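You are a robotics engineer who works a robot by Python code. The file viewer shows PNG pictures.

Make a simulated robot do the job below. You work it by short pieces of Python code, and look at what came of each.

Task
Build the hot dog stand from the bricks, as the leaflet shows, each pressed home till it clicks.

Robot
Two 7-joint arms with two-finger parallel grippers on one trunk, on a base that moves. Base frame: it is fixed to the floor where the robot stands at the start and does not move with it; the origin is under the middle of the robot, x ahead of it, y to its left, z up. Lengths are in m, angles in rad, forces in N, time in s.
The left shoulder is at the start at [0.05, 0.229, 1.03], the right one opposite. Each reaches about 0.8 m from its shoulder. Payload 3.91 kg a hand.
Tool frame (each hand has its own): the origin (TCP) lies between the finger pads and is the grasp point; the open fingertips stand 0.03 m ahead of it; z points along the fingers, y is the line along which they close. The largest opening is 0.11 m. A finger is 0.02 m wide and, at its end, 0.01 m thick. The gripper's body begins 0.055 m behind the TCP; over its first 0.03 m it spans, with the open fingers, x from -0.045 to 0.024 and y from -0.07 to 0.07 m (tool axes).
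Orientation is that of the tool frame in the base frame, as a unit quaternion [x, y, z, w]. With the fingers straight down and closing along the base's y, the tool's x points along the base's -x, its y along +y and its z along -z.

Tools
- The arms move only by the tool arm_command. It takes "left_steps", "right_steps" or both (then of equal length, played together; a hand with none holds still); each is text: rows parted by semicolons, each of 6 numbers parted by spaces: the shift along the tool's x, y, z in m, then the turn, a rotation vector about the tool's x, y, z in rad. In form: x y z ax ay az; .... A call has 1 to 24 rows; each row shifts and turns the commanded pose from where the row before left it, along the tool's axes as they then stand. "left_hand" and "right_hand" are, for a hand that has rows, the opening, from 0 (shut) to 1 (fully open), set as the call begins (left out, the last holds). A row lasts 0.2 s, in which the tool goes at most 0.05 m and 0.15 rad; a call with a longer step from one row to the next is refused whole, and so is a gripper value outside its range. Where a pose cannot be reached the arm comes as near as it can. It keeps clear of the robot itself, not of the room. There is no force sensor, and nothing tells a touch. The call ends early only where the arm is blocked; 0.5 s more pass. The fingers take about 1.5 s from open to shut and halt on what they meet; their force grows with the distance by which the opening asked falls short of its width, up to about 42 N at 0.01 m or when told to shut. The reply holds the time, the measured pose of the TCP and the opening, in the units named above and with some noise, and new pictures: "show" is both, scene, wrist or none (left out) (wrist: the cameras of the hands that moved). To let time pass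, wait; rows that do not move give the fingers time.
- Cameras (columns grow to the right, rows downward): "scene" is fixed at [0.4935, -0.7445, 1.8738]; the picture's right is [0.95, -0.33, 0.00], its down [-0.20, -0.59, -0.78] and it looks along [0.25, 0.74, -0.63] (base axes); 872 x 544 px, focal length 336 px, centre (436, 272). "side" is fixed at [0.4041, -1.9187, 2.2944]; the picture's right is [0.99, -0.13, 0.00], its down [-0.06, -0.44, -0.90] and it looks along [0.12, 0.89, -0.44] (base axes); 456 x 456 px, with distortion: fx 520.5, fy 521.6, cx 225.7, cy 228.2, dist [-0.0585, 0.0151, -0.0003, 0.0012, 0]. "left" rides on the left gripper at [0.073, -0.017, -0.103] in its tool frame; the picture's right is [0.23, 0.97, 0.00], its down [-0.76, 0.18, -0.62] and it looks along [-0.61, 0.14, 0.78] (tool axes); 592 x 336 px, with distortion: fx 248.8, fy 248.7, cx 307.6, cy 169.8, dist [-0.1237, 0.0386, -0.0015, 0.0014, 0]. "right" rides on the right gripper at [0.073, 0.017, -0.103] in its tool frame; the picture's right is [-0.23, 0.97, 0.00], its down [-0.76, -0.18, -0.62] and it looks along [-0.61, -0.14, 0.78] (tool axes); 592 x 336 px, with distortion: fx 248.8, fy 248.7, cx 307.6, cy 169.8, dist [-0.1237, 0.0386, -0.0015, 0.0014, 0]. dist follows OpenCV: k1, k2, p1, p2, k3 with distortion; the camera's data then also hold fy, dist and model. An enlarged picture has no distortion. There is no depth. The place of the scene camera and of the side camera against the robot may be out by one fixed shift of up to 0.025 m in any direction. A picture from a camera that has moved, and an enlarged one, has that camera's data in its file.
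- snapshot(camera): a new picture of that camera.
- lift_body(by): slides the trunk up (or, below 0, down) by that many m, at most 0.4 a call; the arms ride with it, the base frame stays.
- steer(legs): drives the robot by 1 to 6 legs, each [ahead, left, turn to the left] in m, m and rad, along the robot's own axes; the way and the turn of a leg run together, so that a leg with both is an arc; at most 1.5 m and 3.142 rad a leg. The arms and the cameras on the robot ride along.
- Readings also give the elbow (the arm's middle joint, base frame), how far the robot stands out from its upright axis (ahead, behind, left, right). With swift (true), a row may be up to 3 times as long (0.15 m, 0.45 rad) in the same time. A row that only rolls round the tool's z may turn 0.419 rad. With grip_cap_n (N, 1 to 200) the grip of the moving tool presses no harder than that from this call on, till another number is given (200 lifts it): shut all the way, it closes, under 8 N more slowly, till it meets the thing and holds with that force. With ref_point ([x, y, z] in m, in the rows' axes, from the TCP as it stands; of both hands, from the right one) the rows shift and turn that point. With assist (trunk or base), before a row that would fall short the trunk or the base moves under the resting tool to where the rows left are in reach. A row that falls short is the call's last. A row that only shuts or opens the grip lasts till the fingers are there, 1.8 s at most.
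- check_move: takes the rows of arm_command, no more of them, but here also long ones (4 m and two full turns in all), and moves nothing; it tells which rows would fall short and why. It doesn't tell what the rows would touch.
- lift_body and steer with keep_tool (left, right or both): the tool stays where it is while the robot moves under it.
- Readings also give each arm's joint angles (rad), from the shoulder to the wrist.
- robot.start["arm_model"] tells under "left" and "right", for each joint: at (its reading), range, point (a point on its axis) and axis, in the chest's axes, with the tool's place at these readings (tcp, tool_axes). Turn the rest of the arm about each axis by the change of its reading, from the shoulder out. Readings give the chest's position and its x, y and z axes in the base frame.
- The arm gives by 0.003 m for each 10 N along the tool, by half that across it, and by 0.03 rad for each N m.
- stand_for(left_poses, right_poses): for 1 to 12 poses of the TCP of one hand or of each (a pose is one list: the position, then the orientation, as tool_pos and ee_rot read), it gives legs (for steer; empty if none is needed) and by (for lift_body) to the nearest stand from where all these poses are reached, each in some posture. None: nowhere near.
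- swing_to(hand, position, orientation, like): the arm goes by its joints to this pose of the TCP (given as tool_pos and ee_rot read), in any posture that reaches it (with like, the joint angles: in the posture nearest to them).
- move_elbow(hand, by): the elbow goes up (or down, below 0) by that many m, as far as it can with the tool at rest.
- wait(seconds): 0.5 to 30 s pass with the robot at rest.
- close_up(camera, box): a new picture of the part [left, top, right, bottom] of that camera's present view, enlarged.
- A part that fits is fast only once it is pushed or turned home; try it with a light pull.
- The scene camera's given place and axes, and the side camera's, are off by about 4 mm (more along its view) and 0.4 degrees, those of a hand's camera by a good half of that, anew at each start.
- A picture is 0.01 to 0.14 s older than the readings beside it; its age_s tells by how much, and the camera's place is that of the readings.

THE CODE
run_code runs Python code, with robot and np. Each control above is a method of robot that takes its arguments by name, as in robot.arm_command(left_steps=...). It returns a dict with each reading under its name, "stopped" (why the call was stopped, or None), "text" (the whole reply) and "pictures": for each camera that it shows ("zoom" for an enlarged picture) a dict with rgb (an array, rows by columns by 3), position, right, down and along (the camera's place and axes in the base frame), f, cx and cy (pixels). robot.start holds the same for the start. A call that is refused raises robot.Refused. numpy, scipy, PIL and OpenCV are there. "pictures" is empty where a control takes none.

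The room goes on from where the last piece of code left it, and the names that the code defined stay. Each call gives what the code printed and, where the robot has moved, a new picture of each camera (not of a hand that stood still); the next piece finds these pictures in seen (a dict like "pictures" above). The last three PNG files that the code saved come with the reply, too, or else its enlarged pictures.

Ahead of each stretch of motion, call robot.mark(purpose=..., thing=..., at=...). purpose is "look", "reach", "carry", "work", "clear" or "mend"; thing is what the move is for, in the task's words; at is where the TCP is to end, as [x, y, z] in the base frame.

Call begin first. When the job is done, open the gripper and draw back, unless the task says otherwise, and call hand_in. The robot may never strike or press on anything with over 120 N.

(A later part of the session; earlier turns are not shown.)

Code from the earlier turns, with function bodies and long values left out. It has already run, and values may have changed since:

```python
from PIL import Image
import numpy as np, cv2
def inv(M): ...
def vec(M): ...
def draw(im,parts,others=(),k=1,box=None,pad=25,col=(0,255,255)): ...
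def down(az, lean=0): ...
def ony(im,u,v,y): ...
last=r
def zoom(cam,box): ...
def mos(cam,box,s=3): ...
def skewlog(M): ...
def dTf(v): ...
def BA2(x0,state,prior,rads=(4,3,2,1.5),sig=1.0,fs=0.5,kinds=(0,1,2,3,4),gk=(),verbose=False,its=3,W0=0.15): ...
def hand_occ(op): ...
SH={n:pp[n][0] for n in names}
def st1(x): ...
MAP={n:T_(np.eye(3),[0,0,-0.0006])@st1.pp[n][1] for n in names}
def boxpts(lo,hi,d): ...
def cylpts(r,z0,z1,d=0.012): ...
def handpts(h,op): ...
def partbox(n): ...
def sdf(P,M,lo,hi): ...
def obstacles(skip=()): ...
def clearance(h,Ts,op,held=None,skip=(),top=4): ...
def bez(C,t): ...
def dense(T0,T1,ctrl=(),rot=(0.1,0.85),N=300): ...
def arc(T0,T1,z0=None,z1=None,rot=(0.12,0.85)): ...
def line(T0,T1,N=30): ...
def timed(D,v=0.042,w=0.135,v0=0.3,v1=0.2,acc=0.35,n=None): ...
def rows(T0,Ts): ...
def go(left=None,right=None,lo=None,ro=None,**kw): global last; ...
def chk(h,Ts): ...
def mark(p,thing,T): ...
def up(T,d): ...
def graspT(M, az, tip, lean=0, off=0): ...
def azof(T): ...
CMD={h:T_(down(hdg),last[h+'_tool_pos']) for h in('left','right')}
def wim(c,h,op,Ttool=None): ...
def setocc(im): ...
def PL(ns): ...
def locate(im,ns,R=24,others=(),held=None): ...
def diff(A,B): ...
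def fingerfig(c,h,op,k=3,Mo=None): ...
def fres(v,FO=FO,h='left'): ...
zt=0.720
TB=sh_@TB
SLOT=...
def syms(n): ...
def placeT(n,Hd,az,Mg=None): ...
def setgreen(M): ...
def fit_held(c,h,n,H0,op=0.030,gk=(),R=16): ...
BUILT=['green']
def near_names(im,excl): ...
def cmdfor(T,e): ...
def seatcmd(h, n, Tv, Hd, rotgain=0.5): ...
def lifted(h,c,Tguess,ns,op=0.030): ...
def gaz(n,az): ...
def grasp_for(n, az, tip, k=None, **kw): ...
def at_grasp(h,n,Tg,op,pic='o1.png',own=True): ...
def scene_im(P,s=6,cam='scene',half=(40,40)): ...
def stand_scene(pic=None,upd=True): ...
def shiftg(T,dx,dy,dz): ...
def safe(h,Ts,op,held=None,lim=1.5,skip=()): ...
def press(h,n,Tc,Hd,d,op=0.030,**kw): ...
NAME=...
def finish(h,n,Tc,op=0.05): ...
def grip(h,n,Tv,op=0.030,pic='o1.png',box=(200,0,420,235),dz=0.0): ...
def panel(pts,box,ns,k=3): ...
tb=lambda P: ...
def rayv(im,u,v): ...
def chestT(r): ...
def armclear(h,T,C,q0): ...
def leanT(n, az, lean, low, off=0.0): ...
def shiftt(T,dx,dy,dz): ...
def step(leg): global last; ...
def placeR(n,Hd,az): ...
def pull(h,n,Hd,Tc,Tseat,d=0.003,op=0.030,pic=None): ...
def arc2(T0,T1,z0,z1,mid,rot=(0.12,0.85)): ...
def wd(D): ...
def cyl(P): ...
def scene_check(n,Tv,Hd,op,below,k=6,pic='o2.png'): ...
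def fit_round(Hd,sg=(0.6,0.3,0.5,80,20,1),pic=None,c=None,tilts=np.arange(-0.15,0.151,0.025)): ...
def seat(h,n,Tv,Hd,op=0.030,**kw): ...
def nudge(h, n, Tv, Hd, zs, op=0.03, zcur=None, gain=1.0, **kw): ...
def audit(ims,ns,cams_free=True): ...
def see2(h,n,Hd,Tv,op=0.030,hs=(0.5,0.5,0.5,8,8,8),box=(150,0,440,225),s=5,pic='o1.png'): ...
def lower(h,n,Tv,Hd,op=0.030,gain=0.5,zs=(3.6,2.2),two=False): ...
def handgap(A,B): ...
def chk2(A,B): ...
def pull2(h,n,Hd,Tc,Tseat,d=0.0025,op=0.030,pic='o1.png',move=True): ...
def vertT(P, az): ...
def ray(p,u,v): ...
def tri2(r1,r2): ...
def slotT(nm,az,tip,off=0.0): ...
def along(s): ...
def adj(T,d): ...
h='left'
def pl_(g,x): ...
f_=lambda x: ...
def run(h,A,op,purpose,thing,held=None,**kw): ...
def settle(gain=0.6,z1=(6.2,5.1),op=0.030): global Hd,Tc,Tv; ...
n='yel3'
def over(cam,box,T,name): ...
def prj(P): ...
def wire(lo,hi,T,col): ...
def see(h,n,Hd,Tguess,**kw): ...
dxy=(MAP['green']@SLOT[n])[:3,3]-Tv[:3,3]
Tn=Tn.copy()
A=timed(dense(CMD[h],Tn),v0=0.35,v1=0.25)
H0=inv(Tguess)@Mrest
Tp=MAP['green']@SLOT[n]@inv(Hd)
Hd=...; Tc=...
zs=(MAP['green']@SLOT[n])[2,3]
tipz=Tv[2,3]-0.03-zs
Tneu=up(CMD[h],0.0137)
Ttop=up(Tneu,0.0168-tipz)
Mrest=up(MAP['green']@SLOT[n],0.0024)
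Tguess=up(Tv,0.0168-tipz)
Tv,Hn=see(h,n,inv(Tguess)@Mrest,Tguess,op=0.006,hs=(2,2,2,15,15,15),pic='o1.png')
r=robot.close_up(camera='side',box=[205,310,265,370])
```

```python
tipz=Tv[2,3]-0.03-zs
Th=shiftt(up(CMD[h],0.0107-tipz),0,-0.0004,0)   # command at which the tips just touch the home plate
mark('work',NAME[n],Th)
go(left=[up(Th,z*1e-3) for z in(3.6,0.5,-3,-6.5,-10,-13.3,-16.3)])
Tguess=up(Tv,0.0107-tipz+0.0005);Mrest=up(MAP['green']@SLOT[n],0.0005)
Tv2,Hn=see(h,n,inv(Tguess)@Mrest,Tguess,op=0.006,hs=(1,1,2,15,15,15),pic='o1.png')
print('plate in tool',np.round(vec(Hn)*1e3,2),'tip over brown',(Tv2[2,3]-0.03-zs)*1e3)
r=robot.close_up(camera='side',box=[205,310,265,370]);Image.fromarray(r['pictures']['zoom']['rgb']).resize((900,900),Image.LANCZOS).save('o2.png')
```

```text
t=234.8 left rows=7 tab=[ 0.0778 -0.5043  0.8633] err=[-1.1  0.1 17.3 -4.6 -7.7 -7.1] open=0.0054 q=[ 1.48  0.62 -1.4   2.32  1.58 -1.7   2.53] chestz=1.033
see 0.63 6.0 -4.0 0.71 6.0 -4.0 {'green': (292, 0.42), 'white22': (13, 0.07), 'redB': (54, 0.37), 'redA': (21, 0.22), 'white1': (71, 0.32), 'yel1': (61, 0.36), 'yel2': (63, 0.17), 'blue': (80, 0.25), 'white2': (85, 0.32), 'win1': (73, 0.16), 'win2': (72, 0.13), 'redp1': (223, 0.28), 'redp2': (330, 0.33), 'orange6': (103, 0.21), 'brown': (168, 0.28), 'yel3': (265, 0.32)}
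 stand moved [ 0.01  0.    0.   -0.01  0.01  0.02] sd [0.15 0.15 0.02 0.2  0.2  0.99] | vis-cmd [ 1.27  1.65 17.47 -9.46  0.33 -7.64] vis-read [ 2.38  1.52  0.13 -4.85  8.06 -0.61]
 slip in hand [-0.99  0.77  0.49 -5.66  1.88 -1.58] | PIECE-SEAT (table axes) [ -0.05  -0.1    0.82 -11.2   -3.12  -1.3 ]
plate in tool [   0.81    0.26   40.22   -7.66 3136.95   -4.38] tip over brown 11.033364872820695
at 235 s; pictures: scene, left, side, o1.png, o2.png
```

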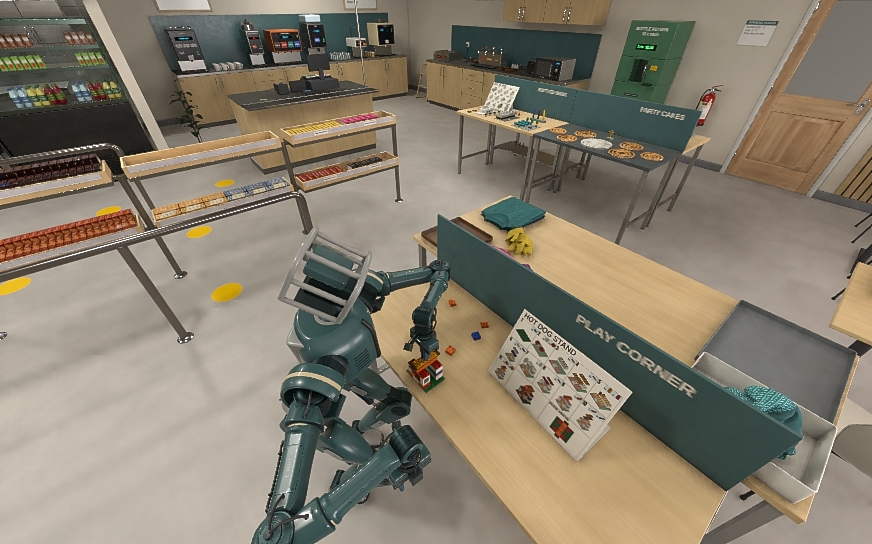

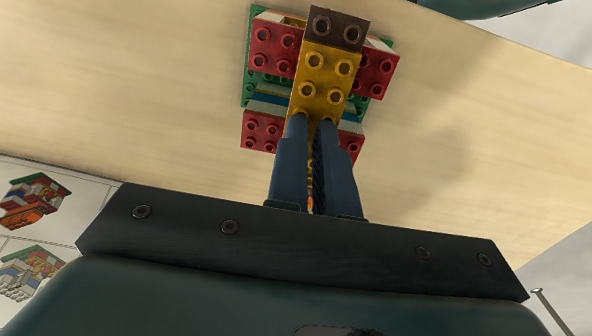

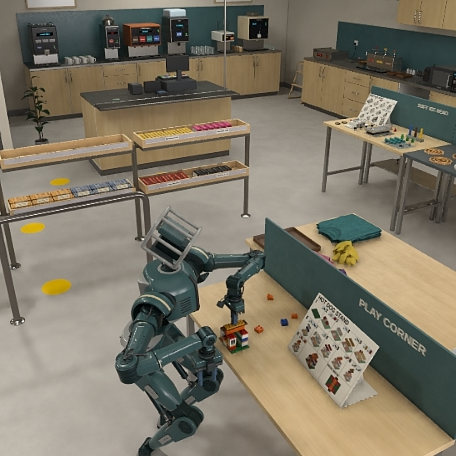

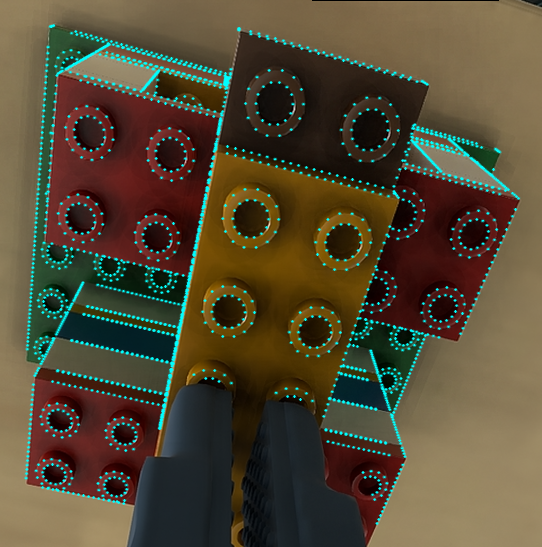

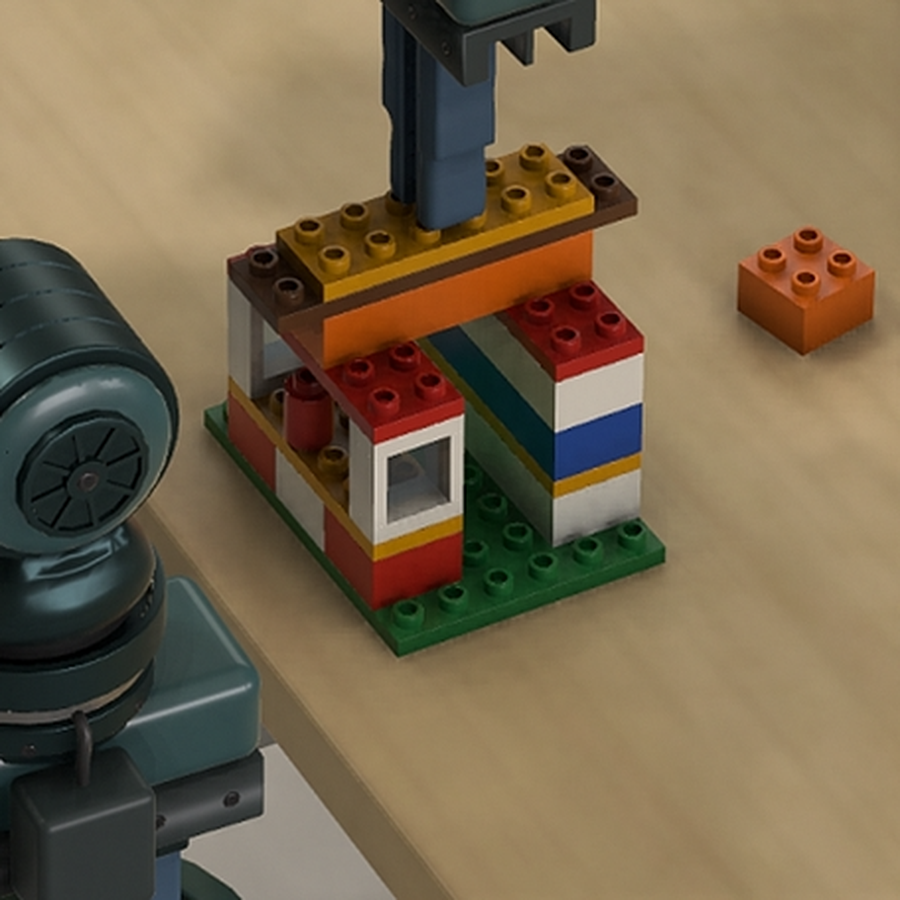

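```python
def audit2(Tv,op,free,AL,pic='o1.png',zsig=1.0):
    c=mos(h,(150,0,520,225),5);im=wim(c,h,op,Tv);T0=im.T.copy()
    ims=scene_im(MAP['green'][:3,3]+[0,0,0.06]);ims.occ=[(b,Tv) for b in hand_occ(op)]
    def pl_(g,x): return [(SH[b],g@SLOT[b]@(dTf(x[6*free.index(b):6*free.index(b)+6]*1e-3) if b in free else np.eye(4))) for b in AL]
    f_=lambda x:[(im,T0,pl_(MAP['green']@dTf(x[:6]*1e-3),x[12:]),[]),(ims,TB,pl_(MAP['green']@dTf(x[6:12]*1e-3),x[12:]),[])]
    x,cov=BA2(np.zeros(12+6*len(free)),f_,lambda x:x/np.array([2,2,2,20,20,20]*2+[.2,.2,zsig,8,8,3]*len(free)),rads=(6,4,3,2,1.5))
    print(np.round(x[:12],2));sd=np.sqrt(np.diag(cov))
    for i,b in enumerate(free): print(b,np.round(x[12+6*i:18+6*i],2),np.round(sd[12+6*i:18+6*i],2))
    if pic: Image.fromarray(draw(ims,pl_(MAP['green']@dTf(x[6:12]*1e-3),x[12:]),k=2)).save(pic)
audit2(Tv2,0.006,['redp2','orange6','brown','yel3'],BUILT+['yel3'])
r=robot.close_up(camera='scene',box=[408,345,448,370]);Image.fromarray(r['pictures']['zoom']['rgb']).resize((1308,816),Image.LANCZOS).save('o2.png')
```

```text
[ 0.08 -0.03 -0.15 -0.43 -2.13 -0.14 -1.2   0.88 -3.52  5.11 -0.25  3.92]
redp2 [ 0.06 -0.1   0.44  1.75 -3.05 -0.15] [0.05 0.05 0.13 4.4  2.92 0.97]
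orange6 [-0.05 -0.04  0.51  4.07  1.09  0.63] [0.17 0.06 0.26 3.13 5.81 1.37]
brown [-0.11 -0.16  0.48 -0.63  2.85 -0.64] [0.07 0.07 0.21 5.43 3.31 1.2 ]
yel3 [-0.06 -0.18  0.39 -9.4   2.11 -0.99] [0.08 0.07 0.19 4.61 3.73 1.49]
at 235 s; pictures: o1.png, o2.png
```

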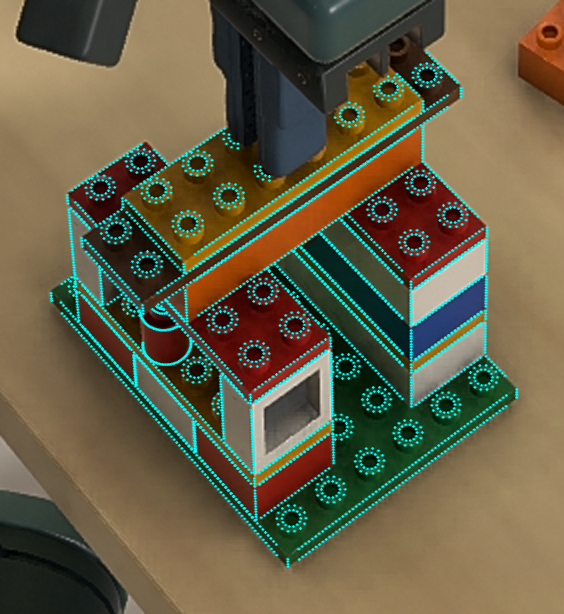

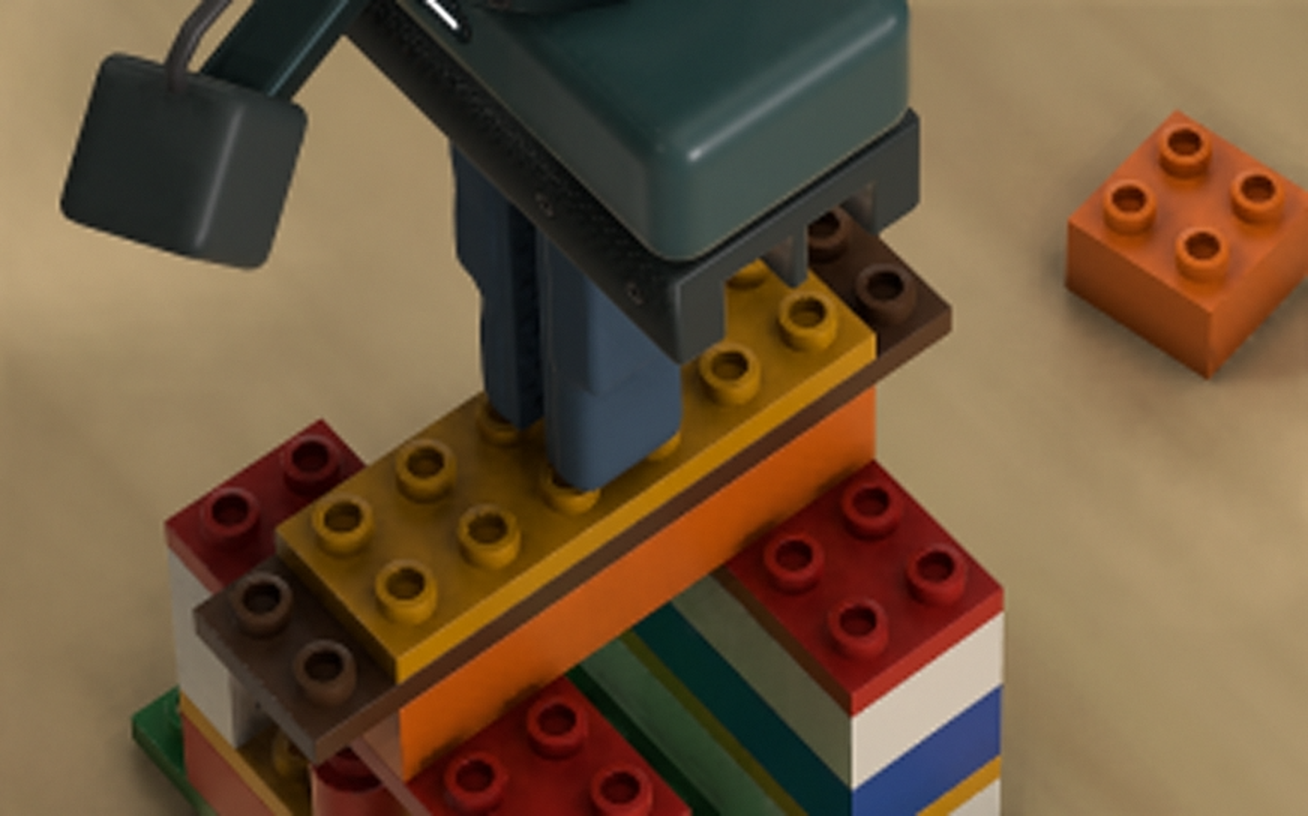

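```python
BUILT.append('yel3');setgreen(MAP['green'])
n='orange22'
for az in(12,-78):
    Tg=grasp_for(n,az,0.0075);print(az,clearance(h,[Tg],0.048,top=5))
Tg=grasp_for(n,12,0.0075)
T0=up(Th,0.001);a=T0[:3,3]+[0,0,0.05];b=Tg[:3,3].copy();b[2]=0.90
D=dense(T0,Tg,[a,a,b,b],(0.2,0.8));A=[up(Th,-0.010),up(Th,-0.003)]+timed(D,v0=0.25)
print(len(A),clearance(h,D[8::5]+[Tg],0.048,top=8));print([np.round(tb(T[:3,3]),3).tolist() for T in A])
```

```text
12 [(('finger', 'table'), (7.5, 0)), (('finger', 'orange22'), (8.0, 0)), (('cam', 'yel3'), (17.5, 0)), (('cam', 'brown'), (23.8, 0)), (('cam', 'orange6'), (30.3, 0))]
-78 [(('finger', 'table'), (7.5, 0)), (('finger', 'orange22'), (8.0, 0)), (('body', 'brown'), (28.3, 0)), (('body', 'redp1'), (42.7, 0)), (('body', 'orange6'), (44.0, 0))]
12 [(('finger', 'table'), (7.5, 59)), (('finger', 'orange22'), (8.0, 57)), (('finger', 'yel3'), (9.0, 0)), (('finger', 'brown'), (14.3, 0)), (('cam', 'yel3'), (17.5, 59)), (('finger', 'orange6'), (20.2, 0)), (('cam', 'brown'), (23.8, 59)), (('cam', 'orange6'), (30.3, 59))]
[[0.079, -0.504, 0.852], [0.079, -0.504, 0.859], [0.079, -0.504, 0.879], [0.095, -0.502, 0.9], [0.132, -0.496, 0.903], [0.17, -0.489, 0.897], [0.203, -0.484, 0.88], [0.223, -0.48, 0.848], [0.229, -0.479, 0.814], [0.23, -0.479, 0.788], [0.23, -0.479, 0.769], [0.23, -0.479, 0.758]]
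at 235 s; pictures: none, as the robot has not moved
```

```python
mark('clear',NAME['yel3'],up(Th,0.012))
go(left=[up(Th,-0.009),up(Th,-0.001),up(Th,0.012)])
Tv3=up(Tv2,0.012-0.0003)
im=wim(mos(h,(0,0,592,235),3),h,0.006,Tv3);Tv3=locate(im,[b for b in BUILT if b!='yel3'],others=PL(['yel3']))
audit2(Tv3,0.006,['redp2','orange6','brown','yel3'],BUILT,pic=None,zsig=2.0)
r=robot.close_up(camera='side',box=[205,310,265,370]);Image.fromarray(r['pictures']['zoom']['rgb']).resize((900,900),Image.LANCZOS).save('o2.png')
```

```text
t=235.8 left rows=3 tab=[ 0.0778 -0.5029  0.8739] err=[-1.1  1.5 -0.4 -1.3 -0.1 -5.1] open=0.0054 q=[ 1.5   0.62 -1.38  2.31  1.63 -1.72  2.54] chestz=1.0325
locate 0.64 -4.0 4.0 {'green': (316, 0.41), 'white22': (13, 0.12), 'redB': (48, 0.21), 'redA': (19, 0.11), 'white1': (74, 0.31), 'yel1': (63, 0.41), 'yel2': (61, 0.18), 'blue': (81, 0.26), 'white2': (85, 0.26), 'win1': (73, 0.18), 'win2': (71, 0.15), 'redp1': (234, 0.32), 'redp2': (342, 0.33), 'orange6': (109, 0.16), 'brown': (182, 0.28)} sd [0.09 0.1  0.07 0.47 0.44 0.43]
[ 0.08 -0.02 -0.15 -0.28 -2.27 -0.15 -1.28  0.67 -3.33  4.85 -0.03  3.7 ]
redp2 [ 0.06 -0.1   0.46  1.27 -3.53 -0.22] [0.05 0.06 0.14 4.56 3.06 0.98]
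orange6 [-0.07 -0.04  0.62  4.31  0.32  0.68] [0.17 0.06 0.27 3.18 5.82 1.33]
brown [-0.11 -0.17  0.59 -0.75  3.21 -0.53] [0.07 0.06 0.21 5.36 3.26 1.15]
yel3 [-0.05 -0.18  0.49 -8.98  1.24 -0.73] [0.08 0.07 0.19 4.49 3.66 1.4 ]
at 236 s; pictures: scene, left, side, o2.png
```

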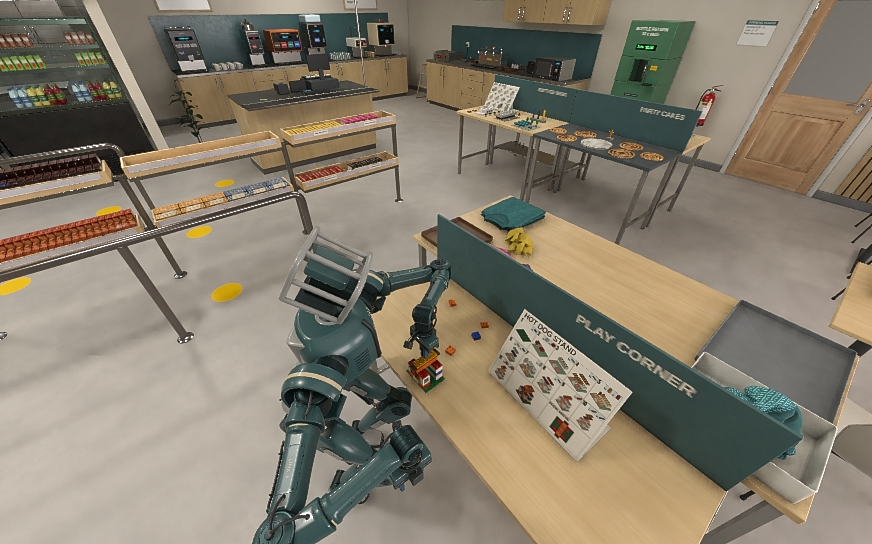

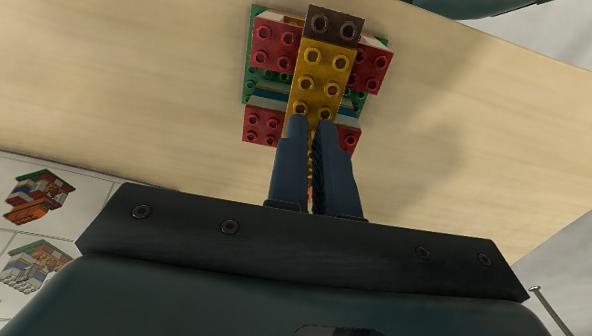

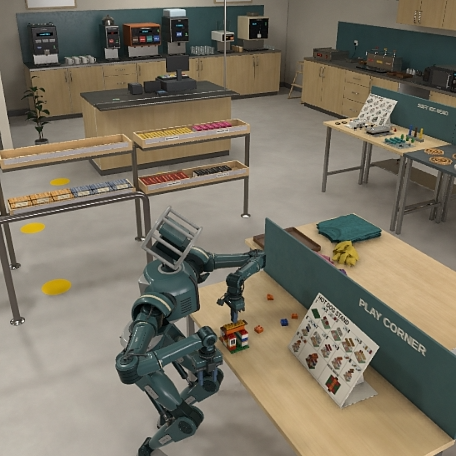

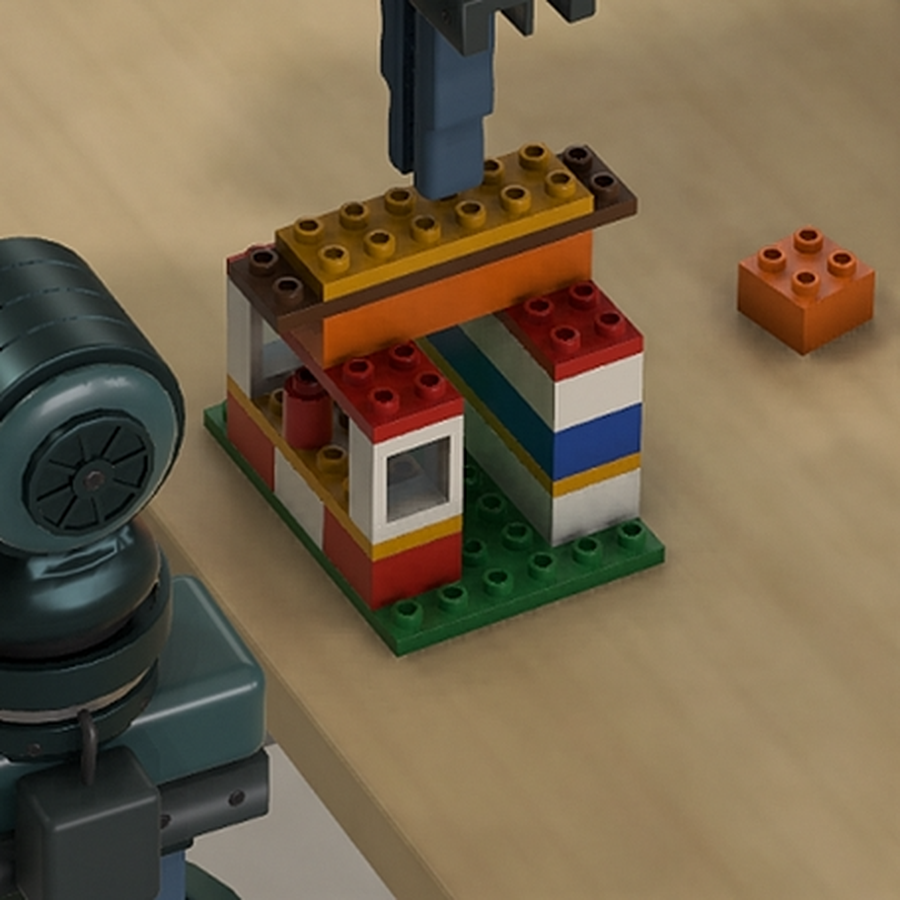

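```python
a=CMD[h][:3,3]+[0,0,0.03];b=Tg[:3,3].copy();b[2]=0.895
D=dense(CMD[h],Tg,[a,a,b,b],(0.2,0.8));A=timed(D,v0=0.35)
print(clearance(h,D[::5]+[Tg],0.048,top=6))
run(h,A,0.048,'reach',NAME[n],lo=0.048)
Tv=at_grasp(h,n,Tg,0.048);print('tip over table',(Tv[2,3]-0.03-zt)*1e3)
```

```text
[(('finger', 'table'), (7.5, 60)), (('finger', 'orange22'), (8.0, 59)), (('finger', 'yel3'), (12.7, 0)), (('cam', 'yel3'), (17.5, 60)), (('finger', 'brown'), (18.6, 0)), (('cam', 'brown'), (23.8, 60))]
9 [(('finger', 'table'), (7.5, 8)), (('finger', 'orange22'), (8.0, 7)), (('cam', 'yel3'), (17.5, 8)), (('cam', 'brown'), (23.8, 8)), (('finger', 'yel3'), (30.3, 0))]
t=238.0 left rows=9 tab=[ 0.2291 -0.4796  0.7556] err=[-0.8 -0.5 -1.9  4.1  1.7 -1. ] open=0.0481 q=[ 1.24  1.   -1.48  2.08  1.33 -1.5   2.12] chestz=1.0312
locate 0.65 -2.0 0.0 {'orange22': (248, 0.2)} sd [0.54 0.54 0.26 3.82 3.77 2.66]
 vis-target [ 0.48  0.29 -0.7   4.76  8.64  0.16] vis-cmd [ 0.48  0.29 -0.7   4.76  8.64  0.16] vis-read [1.32 0.76 1.2  0.64 6.91 1.14]
tip over table 6.801636865702343
at 238 s; pictures: scene, left, side, o1.png
```

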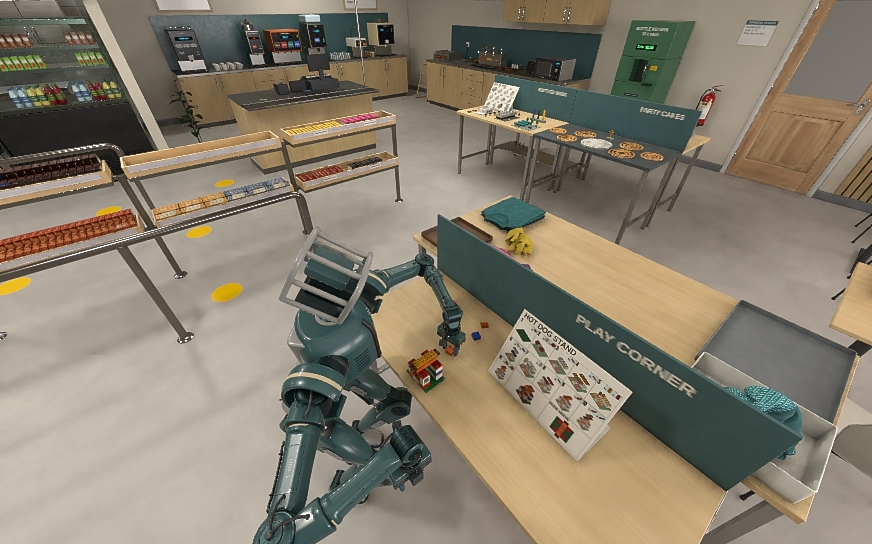

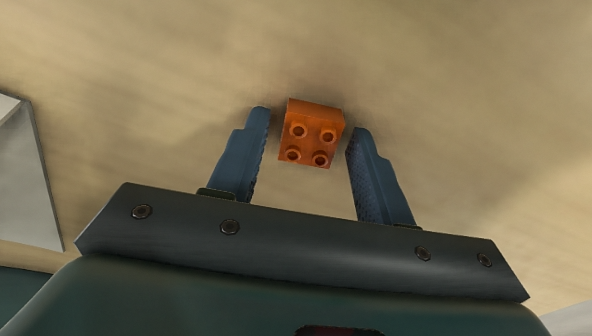

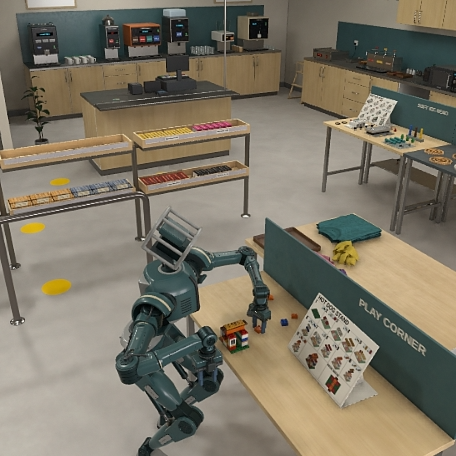

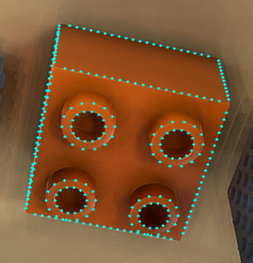

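```python
Hd=grip(h,n,Tv,pic='o2.png');stand_scene()
Tp=placeT(n,Hd,0);print(tb(Tp[:3,3]),azof(Tp))
T1=shiftt(Tp,-0.0001,-0.0009,0.0095)
D=arc(CMD[h],T1,0.925,0.935,(0.3,0.85));A=timed(D);print(np.round(wd(A),3));print(clearance(h,D[5::5]+[T1],0.031,held=(n,Hd),top=6))
run(h,A,0.031,'carry',NAME[n],held=(n,Hd))
Tv,Hd=see(h,n,Hd,up(Tp,0.009),pic=None)
Tv,Hd=see2(h,n,Hd,Tv,hs=(0.3,0.3,0.4,5,5,5),pic='o1.png')
```

```text
t=238.8 left rows=1 tab=[ 0.229  -0.4796  0.7558] err=[-0.9 -0.4 -1.7  4.1  1.7 -1. ] open=0.03 q=[ 1.24  1.   -1.48  2.08  1.33 -1.5   2.12] chestz=1.0312
held orange22 0.65 0.0 0.0 {(0, 0): (181, 0.18)} pos [ 0.25 -0.26 36.77] zaxis [    7.1     6.  -1000. ] xaxis [-1000.     -0.2    -7.1] sd [0.15 0.13 0.24 5.61 4.12 4.47]
 vs before grip [ 0.01  0.17  0.03  0.49  0.37 -0.11]
stand by scene camera [ 0.48 -0.87  4.26] {'green': (387, 0.27), 'white22': (64, 0.34), 'redB': (117, 0.18), 'redA': (66, 0.38), 'white1': (155, 0.19), 'yel1': (127, 0.33), 'yel2': (195, 0.26), 'redR': (57, 0.63), 'blue': (134, 0.24), 'white2': (129, 0.44), 'win1': (136, 0.2), 'win2': (60, 0.24), 'redp1': (231, 0.45), 'redp2': (251, 0.29), 'orange6': (158, 0.3), 'brown': (305, 0.17), 'yel3': (405, 0.4)}
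[ 0.079  -0.5035  0.8656] 1.0097804203792118
[0.34  0.335 0.331 0.327 0.318 0.307 0.298 0.291 0.287 0.285]
[(('held', 'yel3'), (5.2, 59)), (('held', 'brown'), (11.6, 59)), (('finger', 'yel3'), (11.8, 59)), (('held', 'table'), (14.1, 0)), (('held', 'orange6'), (18.0, 59)), (('finger', 'brown'), (18.2, 59))]
10 [(('held', 'yel3'), (5.2, 9)), (('held', 'brown'), (11.6, 9)), (('finger', 'yel3'), (11.8, 9)), (('held', 'orange6'), (18.0, 9)), (('finger', 'brown'), (18.2, 9))]
t=241.2 left rows=10 tab=[ 0.0772 -0.5048  0.8737] err=[-1.7 -0.4 -1.4  2.7  7.6 -0.4] open=0.03 q=[ 1.58  0.63 -1.44  2.3   1.69 -1.66  2.52] chestz=1.0274
see 0.6 0.0 4.0 0.63 0.0 0.0 {'green': (326, 0.36), 'white22': (13, 0.18), 'redB': (40, 0.11), 'redA': (18, 0.16), 'white1': (75, 0.23), 'yel1': (63, 0.45), 'yel2': (41, 0.21), 'blue': (78, 0.21), 'white2': (60, 0.36), 'win1': (72, 0.25), 'win2': (70, 0.15), 'redp1': (79, 0.58), 'redp2': (347, 0.36), 'orange6': (46, 0.13), 'brown': (167, 0.36), 'yel3': (253, 0.25), 'orange22': (187, 0.28)}
 stand moved [-0.   -0.01 -0.    0.01 -0.   -0.04] sd [0.15 0.15 0.02 0.2  0.2  0.99] | vis-cmd [ 0.15  0.6   0.56  0.26 10.98  1.65] vis-read [ 1.83  0.98  1.93 -2.41  3.34  2.07]
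 slip in hand [ 0.05  0.15 -0.05  7.15  0.14 -1.  ] | PIECE-SEAT (table axes) [-0.29 -0.14 10.02  7.4  11.27  0.65]
 both cameras: slip [-0.04 -0.01  0.   -0.05 -0.31 -0.35] fit (194, 0.35) (91, 0.51) | PIECE-SEAT [-0.32 -0.2  10.04  7.7  10.82  0.25]
at 241 s; pictures: scene, left, side, o2.png, o1.png
```

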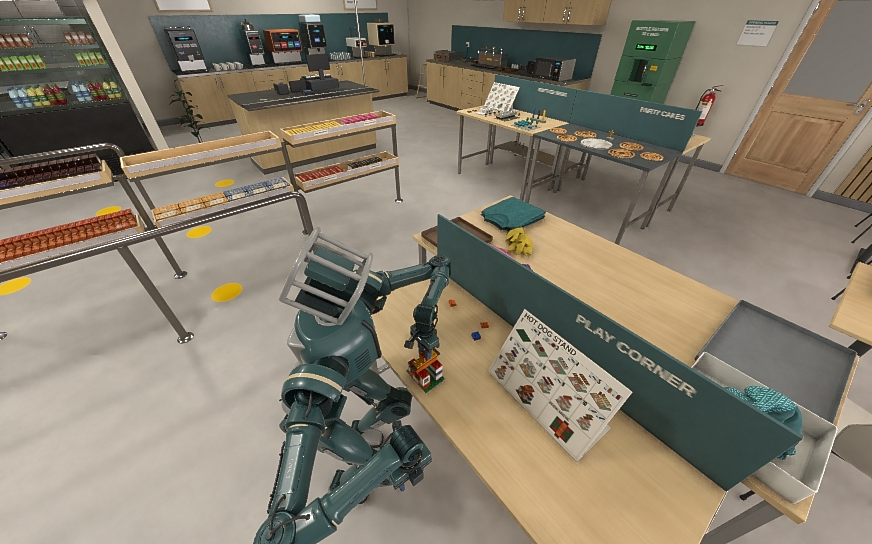

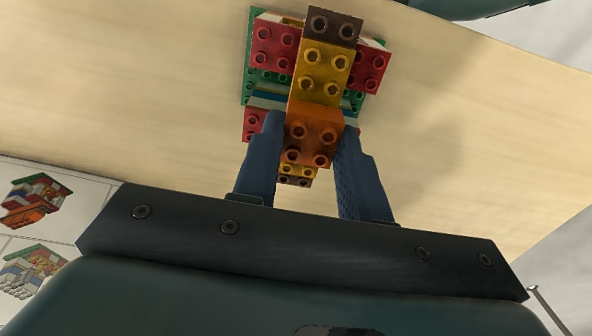

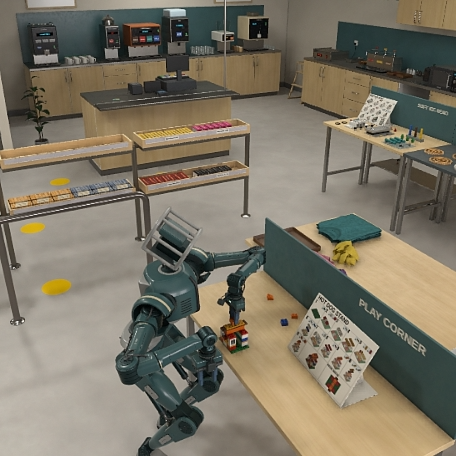

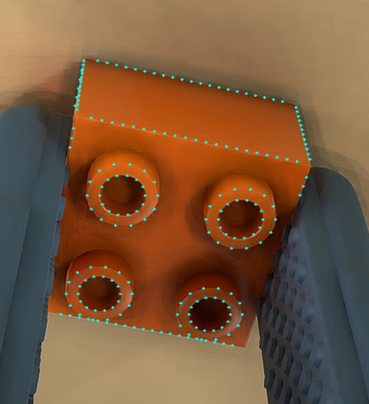

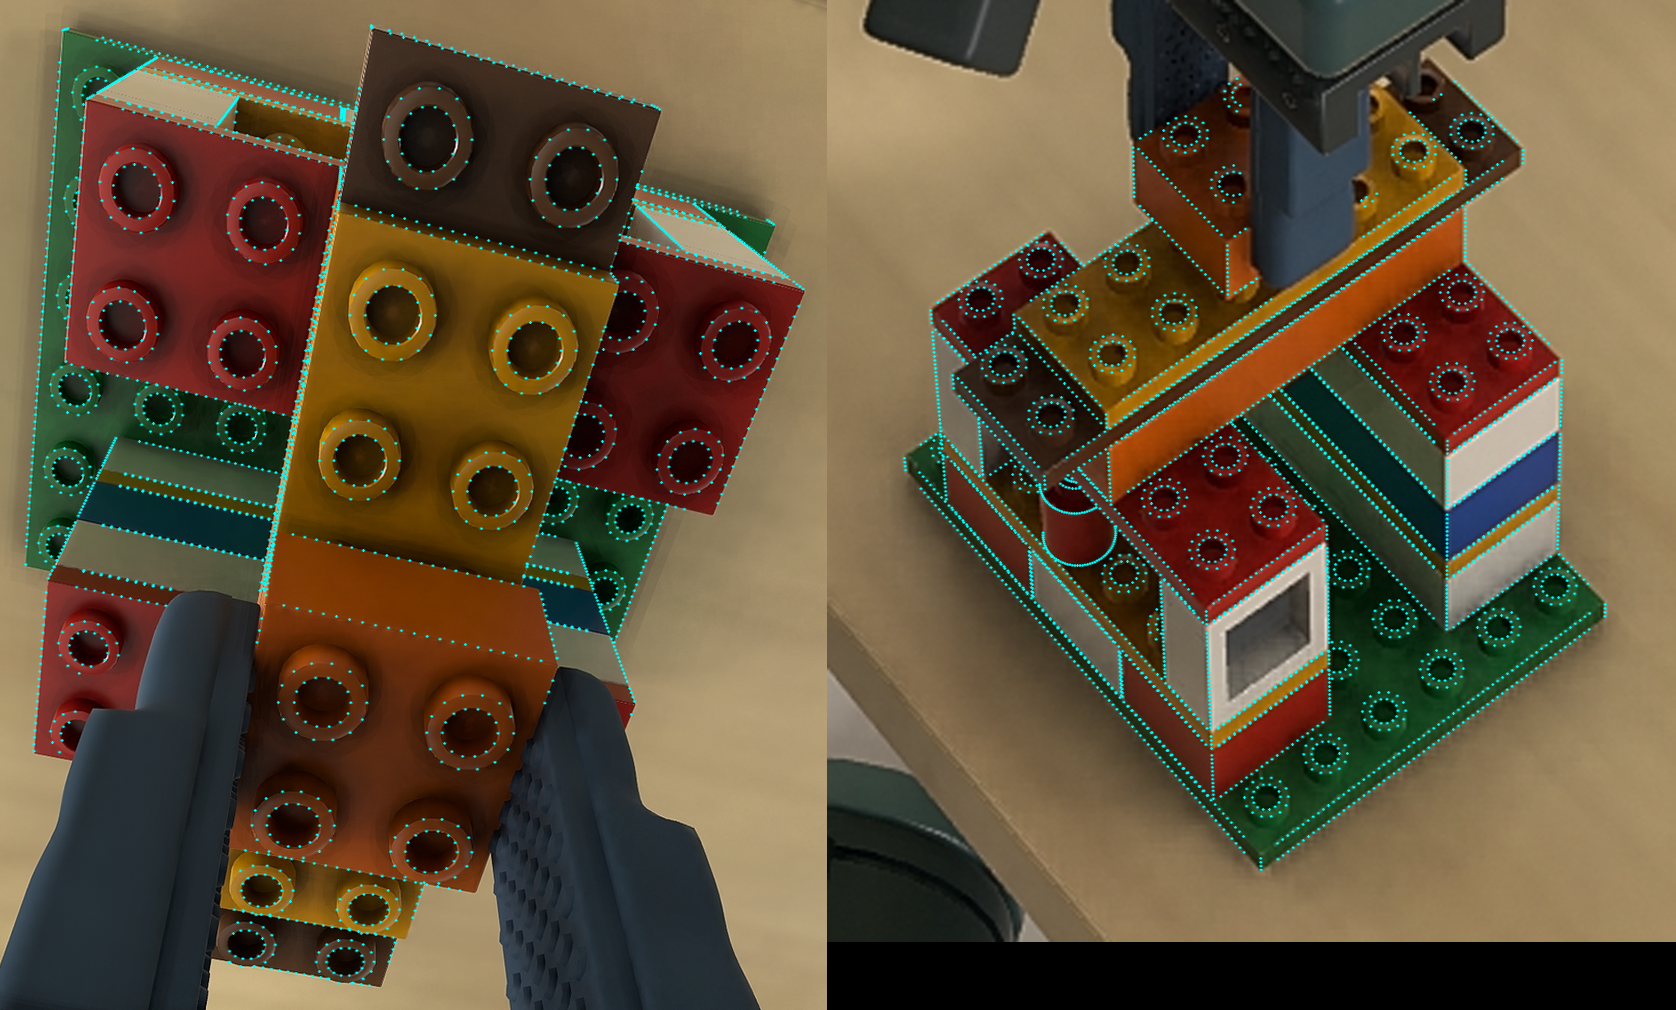

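```python
settle(0.6,z1=(7.5,5.8,5.0))
```

```text
t=242.1 left rows=3 tab=[ 0.0779 -0.5027  0.8694] err=[-0.8  1.4 -0.6  1.4 -1.7 -0.3] open=0.03 q=[ 1.58  0.62 -1.46  2.31  1.66 -1.66  2.53] chestz=1.0274
see 0.63 0.0 -4.0 0.63 0.0 0.0 {'green': (312, 0.43), 'white22': (13, 0.12), 'redB': (53, 0.19), 'redA': (19, 0.12), 'white1': (73, 0.25), 'yel1': (62, 0.46), 'yel2': (62, 0.22), 'blue': (77, 0.18), 'white2': (61, 0.34), 'win1': (73, 0.19), 'win2': (71, 0.13), 'redp1': (82, 0.41), 'redp2': (338, 0.33), 'orange6': (85, 0.37), 'brown': (203, 0.54), 'yel3': (241, 0.36), 'orange22': (194, 0.28)}
 stand moved [-0.    0.01  0.   -0.01 -0.    0.01] sd [0.15 0.15 0.02 0.2  0.2  0.99] | vis-cmd [ 0.79  1.06  0.3  -0.74  4.13  1.24] vis-read [ 1.57 -0.38  0.94 -2.18  5.85  1.53]
 slip in hand [ 0.05  0.    0.02 -0.06  0.01  0.35] | PIECE-SEAT (table axes) [ 0.78  0.39  4.74  1.97 -7.94  0.17]
 both cameras: slip [-0.02 -0.   -0.04 -0.06 -0.02 -0.39] fit (199, 0.37) (97, 0.49) | PIECE-SEAT [ 0.78  0.31  4.74  2.86 -8.17 -0.25]
at 242 s; pictures: scene, left, side, o2.png
```

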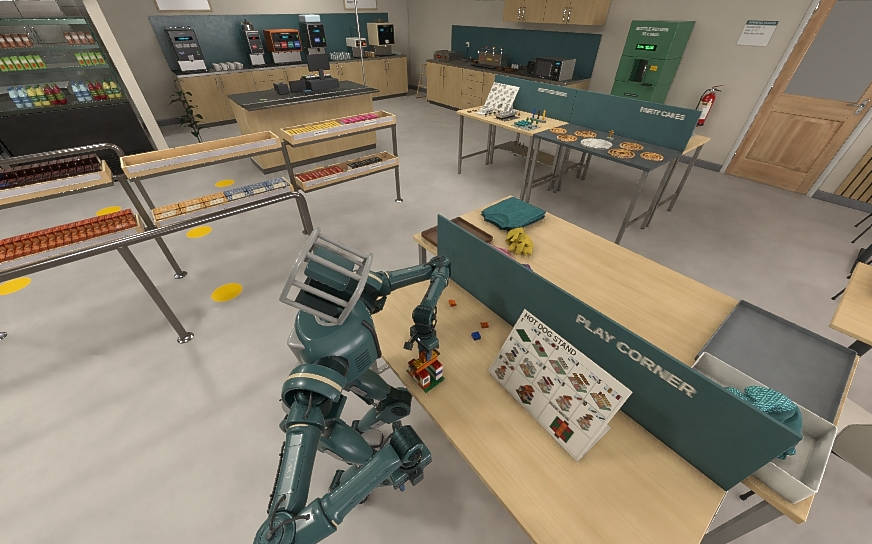

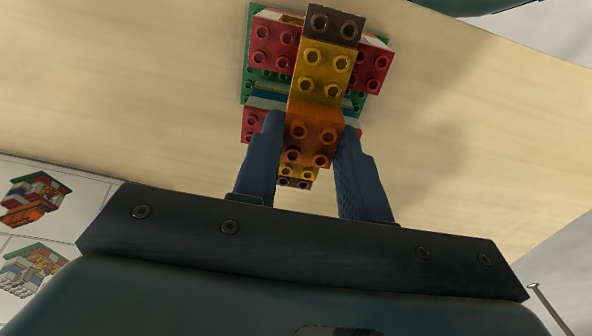

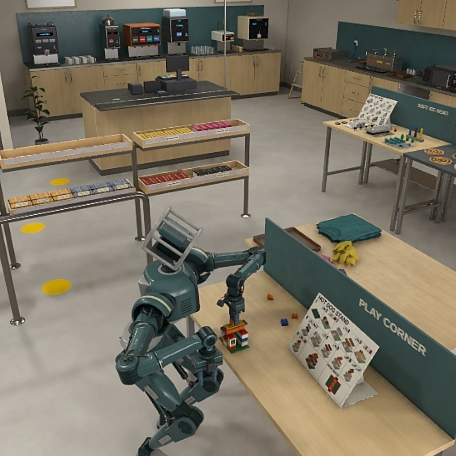

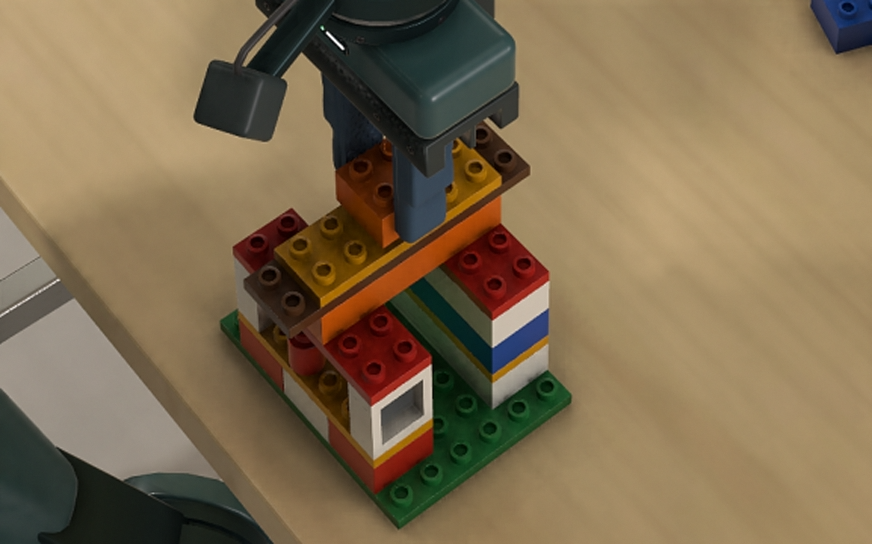

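```python
go(left=[shiftt(CMD[h],-0.0006,-0.0002,0.0001)])
Tv,Hd=see(h,n,Hd,up(Tp,0.0047),hs=(0.2,0.2,0.2,4,4,4),pic=None)
Tv,Hd=see2(h,n,Hd,Tv,hs=(0.3,0.3,0.3,5,5,5),pic=None)
if np.hypot(*see.e[:2])<0.55:
    Tc,Tv,Hd=lower(h,n,Tv,Hd,gain=0.4,zs=(3.8,2.6),two=True)
Image.fromarray(robot.close_up(camera='scene',box=[395,335,465,395])['pictures']['zoom']['rgb']).save('o2.png')
```

```text
t=242.5 left rows=1 tab=[ 0.0767 -0.503   0.8701] err=[-1.4  1.3 -0.   1.4 -1.7 -2.6] open=0.03 q=[ 1.58  0.62 -1.46  2.31  1.66 -1.66  2.53] chestz=1.0274
see 0.63 2.0 -2.0 0.62 0.0 0.0 {'green': (306, 0.4), 'white22': (13, 0.26), 'redB': (55, 0.19), 'redA': (19, 0.14), 'white1': (73, 0.29), 'yel1': (63, 0.34), 'yel2': (60, 0.17), 'blue': (78, 0.18), 'white2': (59, 0.35), 'win1': (72, 0.18), 'win2': (70, 0.14), 'redp1': (81, 0.43), 'redp2': (342, 0.37), 'orange6': (47, 0.17), 'brown': (163, 0.37), 'yel3': (253, 0.27), 'orange22': (188, 0.27)}
 stand moved [ 0.    0.01  0.   -0.01  0.   -0.  ] sd [0.15 0.15 0.02 0.2  0.2  0.99] | vis-cmd [0.77 0.5  0.15 0.61 4.38 1.1 ] vis-read [ 2.12 -0.83  0.18 -0.83  6.09  3.72]
 slip in hand [ 0.03  0.    0.03 -0.08 -0.1   0.28] | PIECE-SEAT (table axes) [ 0.16 -0.32  4.67  3.18 -7.81 -0.1 ]
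 both cameras: slip [-0.07 -0.07  0.04 -1.93  0.09  0.25] fit (199, 0.37) (96, 0.43) | PIECE-SEAT [ 0.11 -0.43  4.75  1.53 -7.87  0.08]
t=243.2 left rows=2 tab=[ 0.0769 -0.5055  0.8682] err=[-1.2 -1.4  0.2  1.4 -1.7 -2.6] open=0.03 q=[ 1.58  0.62 -1.46  2.31  1.65 -1.66  2.54] chestz=1.0274
see 0.65 0.0 -2.0 0.61 0.0 0.0 {'green': (306, 0.46), 'white22': (13, 0.11), 'redB': (54, 0.26), 'redA': (22, 0.2), 'white1': (74, 0.29), 'yel1': (62, 0.44), 'yel2': (66, 0.21), 'blue': (77, 0.17), 'white2': (61, 0.36), 'win1': (73, 0.17), 'win2': (72, 0.19), 'redp1': (75, 0.4), 'redp2': (347, 0.34), 'orange6': (83, 0.39), 'brown': (211, 0.52), 'yel3': (248, 0.37), 'orange22': (195, 0.26)}
 stand moved [ 0.    0.01  0.   -0.01  0.    0.02] sd [0.15 0.15 0.02 0.2  0.2  0.99] | vis-cmd [ 0.82  0.99  1.08 -1.82  3.78  0.35] vis-read [ 1.97  2.34  0.87 -3.27  5.49  2.96]
 slip in hand [ 0.05  0.04 -0.    0.68 -0.17 -0.31] | PIECE-SEAT (table axes) [ 0.16  0.22  3.49 -0.51 -8.51 -0.92]
 both cameras: slip [ 0.02  0.03 -0.04  0.39  0.3  -0.85] fit (202, 0.41) (95, 0.38) | PIECE-SEAT [ 0.13  0.14  3.49  0.23 -8.39 -1.54]
at 243 s; pictures: scene, side, o2.png
```

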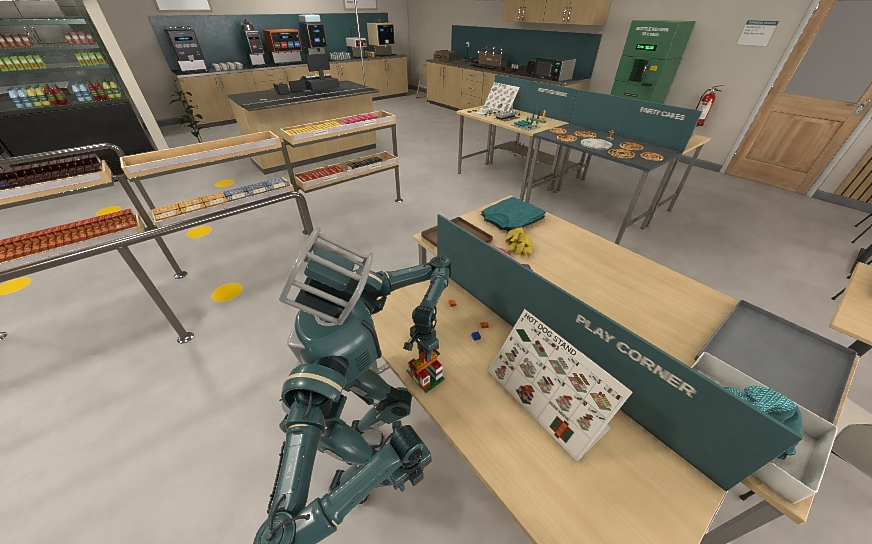

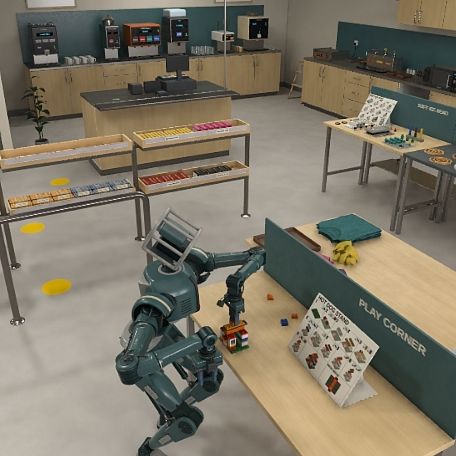

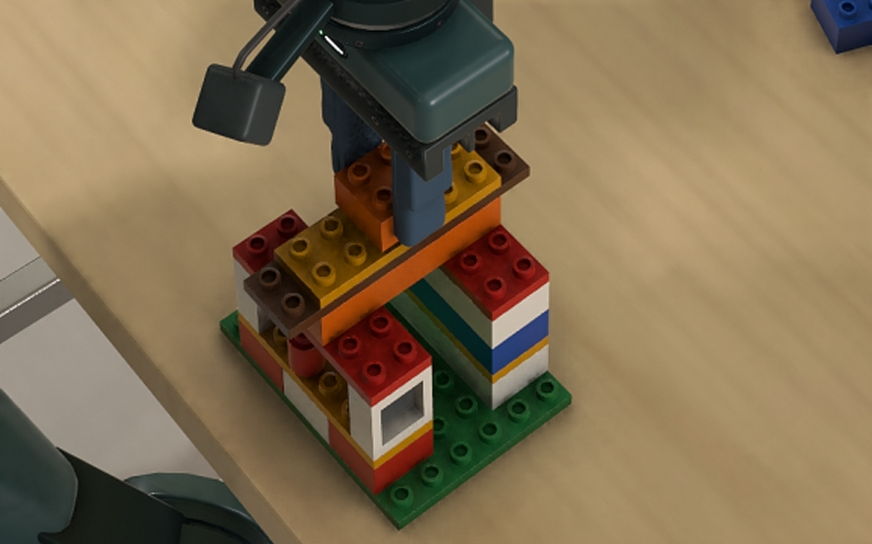

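```python
Tv,Hd=press(h,n,Tc,Hd,0.0085,pic=None)
Tv,Hd=see2(h,n,Hd,Tv,hs=(0.4,0.4,0.4,8,8,8),pic='o2.png')
if see.e[2]<0.6:
    Tseat=Tv.copy();z0r=last['left_tool_pos'][2];e=pull2(h,n,Hd,Tc,Tseat,d=0.0032);print(pull2.ok,pull2.rise,'reading rose',last['left_tool_pos'][2]-z0r)
    r=robot.close_up(camera='side',box=[205,305,265,365]);Image.fromarray(r['pictures']['zoom']['rgb']).resize((900,900),Image.LANCZOS).save('o3.png')
```

```text
t=244.2 left rows=4 tab=[ 0.0768 -0.5029  0.8648] err=[-1.2  1.2  7.9 -2.2  0.9 -0.7] open=0.03 q=[ 1.57  0.62 -1.46  2.31  1.64 -1.65  2.53] chestz=1.029
see 0.64 0.0 0.0 0.57 0.0 0.0 {'green': (297, 0.44), 'white22': (13, 0.13), 'redB': (54, 0.3), 'redA': (22, 0.21), 'white1': (72, 0.32), 'yel1': (61, 0.42), 'yel2': (63, 0.2), 'blue': (77, 0.2), 'white2': (60, 0.42), 'win1': (73, 0.18), 'win2': (72, 0.17), 'redp1': (67, 0.4), 'redp2': (335, 0.33), 'orange6': (80, 0.24), 'brown': (211, 0.43), 'yel3': (292, 0.43), 'orange22': (189, 0.26)}
 stand moved [ 0.01  0.    0.   -0.    0.01  0.05] sd [0.15 0.15 0.02 0.2  0.2  0.99] | vis-cmd [ 0.96  1.19  8.64 -7.62  7.39  0.19] vis-read [ 2.14 -0.02  0.73 -5.44  6.47  0.84]
 slip in hand [ 0.07  0.07 -0.08  1.87  0.3   0.21] | PIECE-SEAT (table axes) [ 0.2   0.27 -0.16 -4.75 -4.11 -1.42]
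 both cameras: slip [ 0.04 -0.   -0.08 -0.1  -1.27 -0.24] fit (196, 0.37) (82, 0.53) | PIECE-SEAT [ 0.26  0.23 -0.19 -4.33 -5.56 -1.8 ]
t=245.1 left rows=3 tab=[ 0.0762 -0.5038  0.8685] err=[-1.8  0.3 -0.1  3.7 -0.1 -0.3] open=0.03 q=[ 1.57  0.62 -1.46  2.31  1.65 -1.66  2.53] chestz=1.0283
PULL: stand shift in picture 0.66 0.0 0.0 [ 0.07  0.13  0.02  1.06 -0.14 -0.26] piece-seat [ 0.27  0.34 -0.21 -2.28 -3.86 -0.4 ] slip [ 0.02  0.05 -0.01  1.95  0.6   1.14] {(0, 0): (296, 0.41), (0, 1): (13, 0.06), (0, 2): (54, 0.2), (0, 3): (20, 0.18), (0, 4): (73, 0.31), (0, 5): (61, 0.32), (0, 6): (65, 0.16), (0, 9): (76, 0.17), (0, 10): (60, 0.41), (0, 11): (73, 0.19), (0, 12): (72, 0.14), (0, 13): (70, 0.38), (0, 14): (329, 0.32), (0, 15): (80, 0.26), (0, 16): (213, 0.46), (0, 17): (285, 0.47), (0, 18): (193, 0.28)}
lift [   nan -0.002] {} hand vs seated [-0.  0. -2.  0.  0. -0.] vis-cmd [ 0.97  1.13 -5.01 -7.13  7.21  0.04]
True -1.9999999999998908 reading rose 0.0037000000000000366
at 245 s; pictures: scene, side, o2.png, o1.png, o3.png
```

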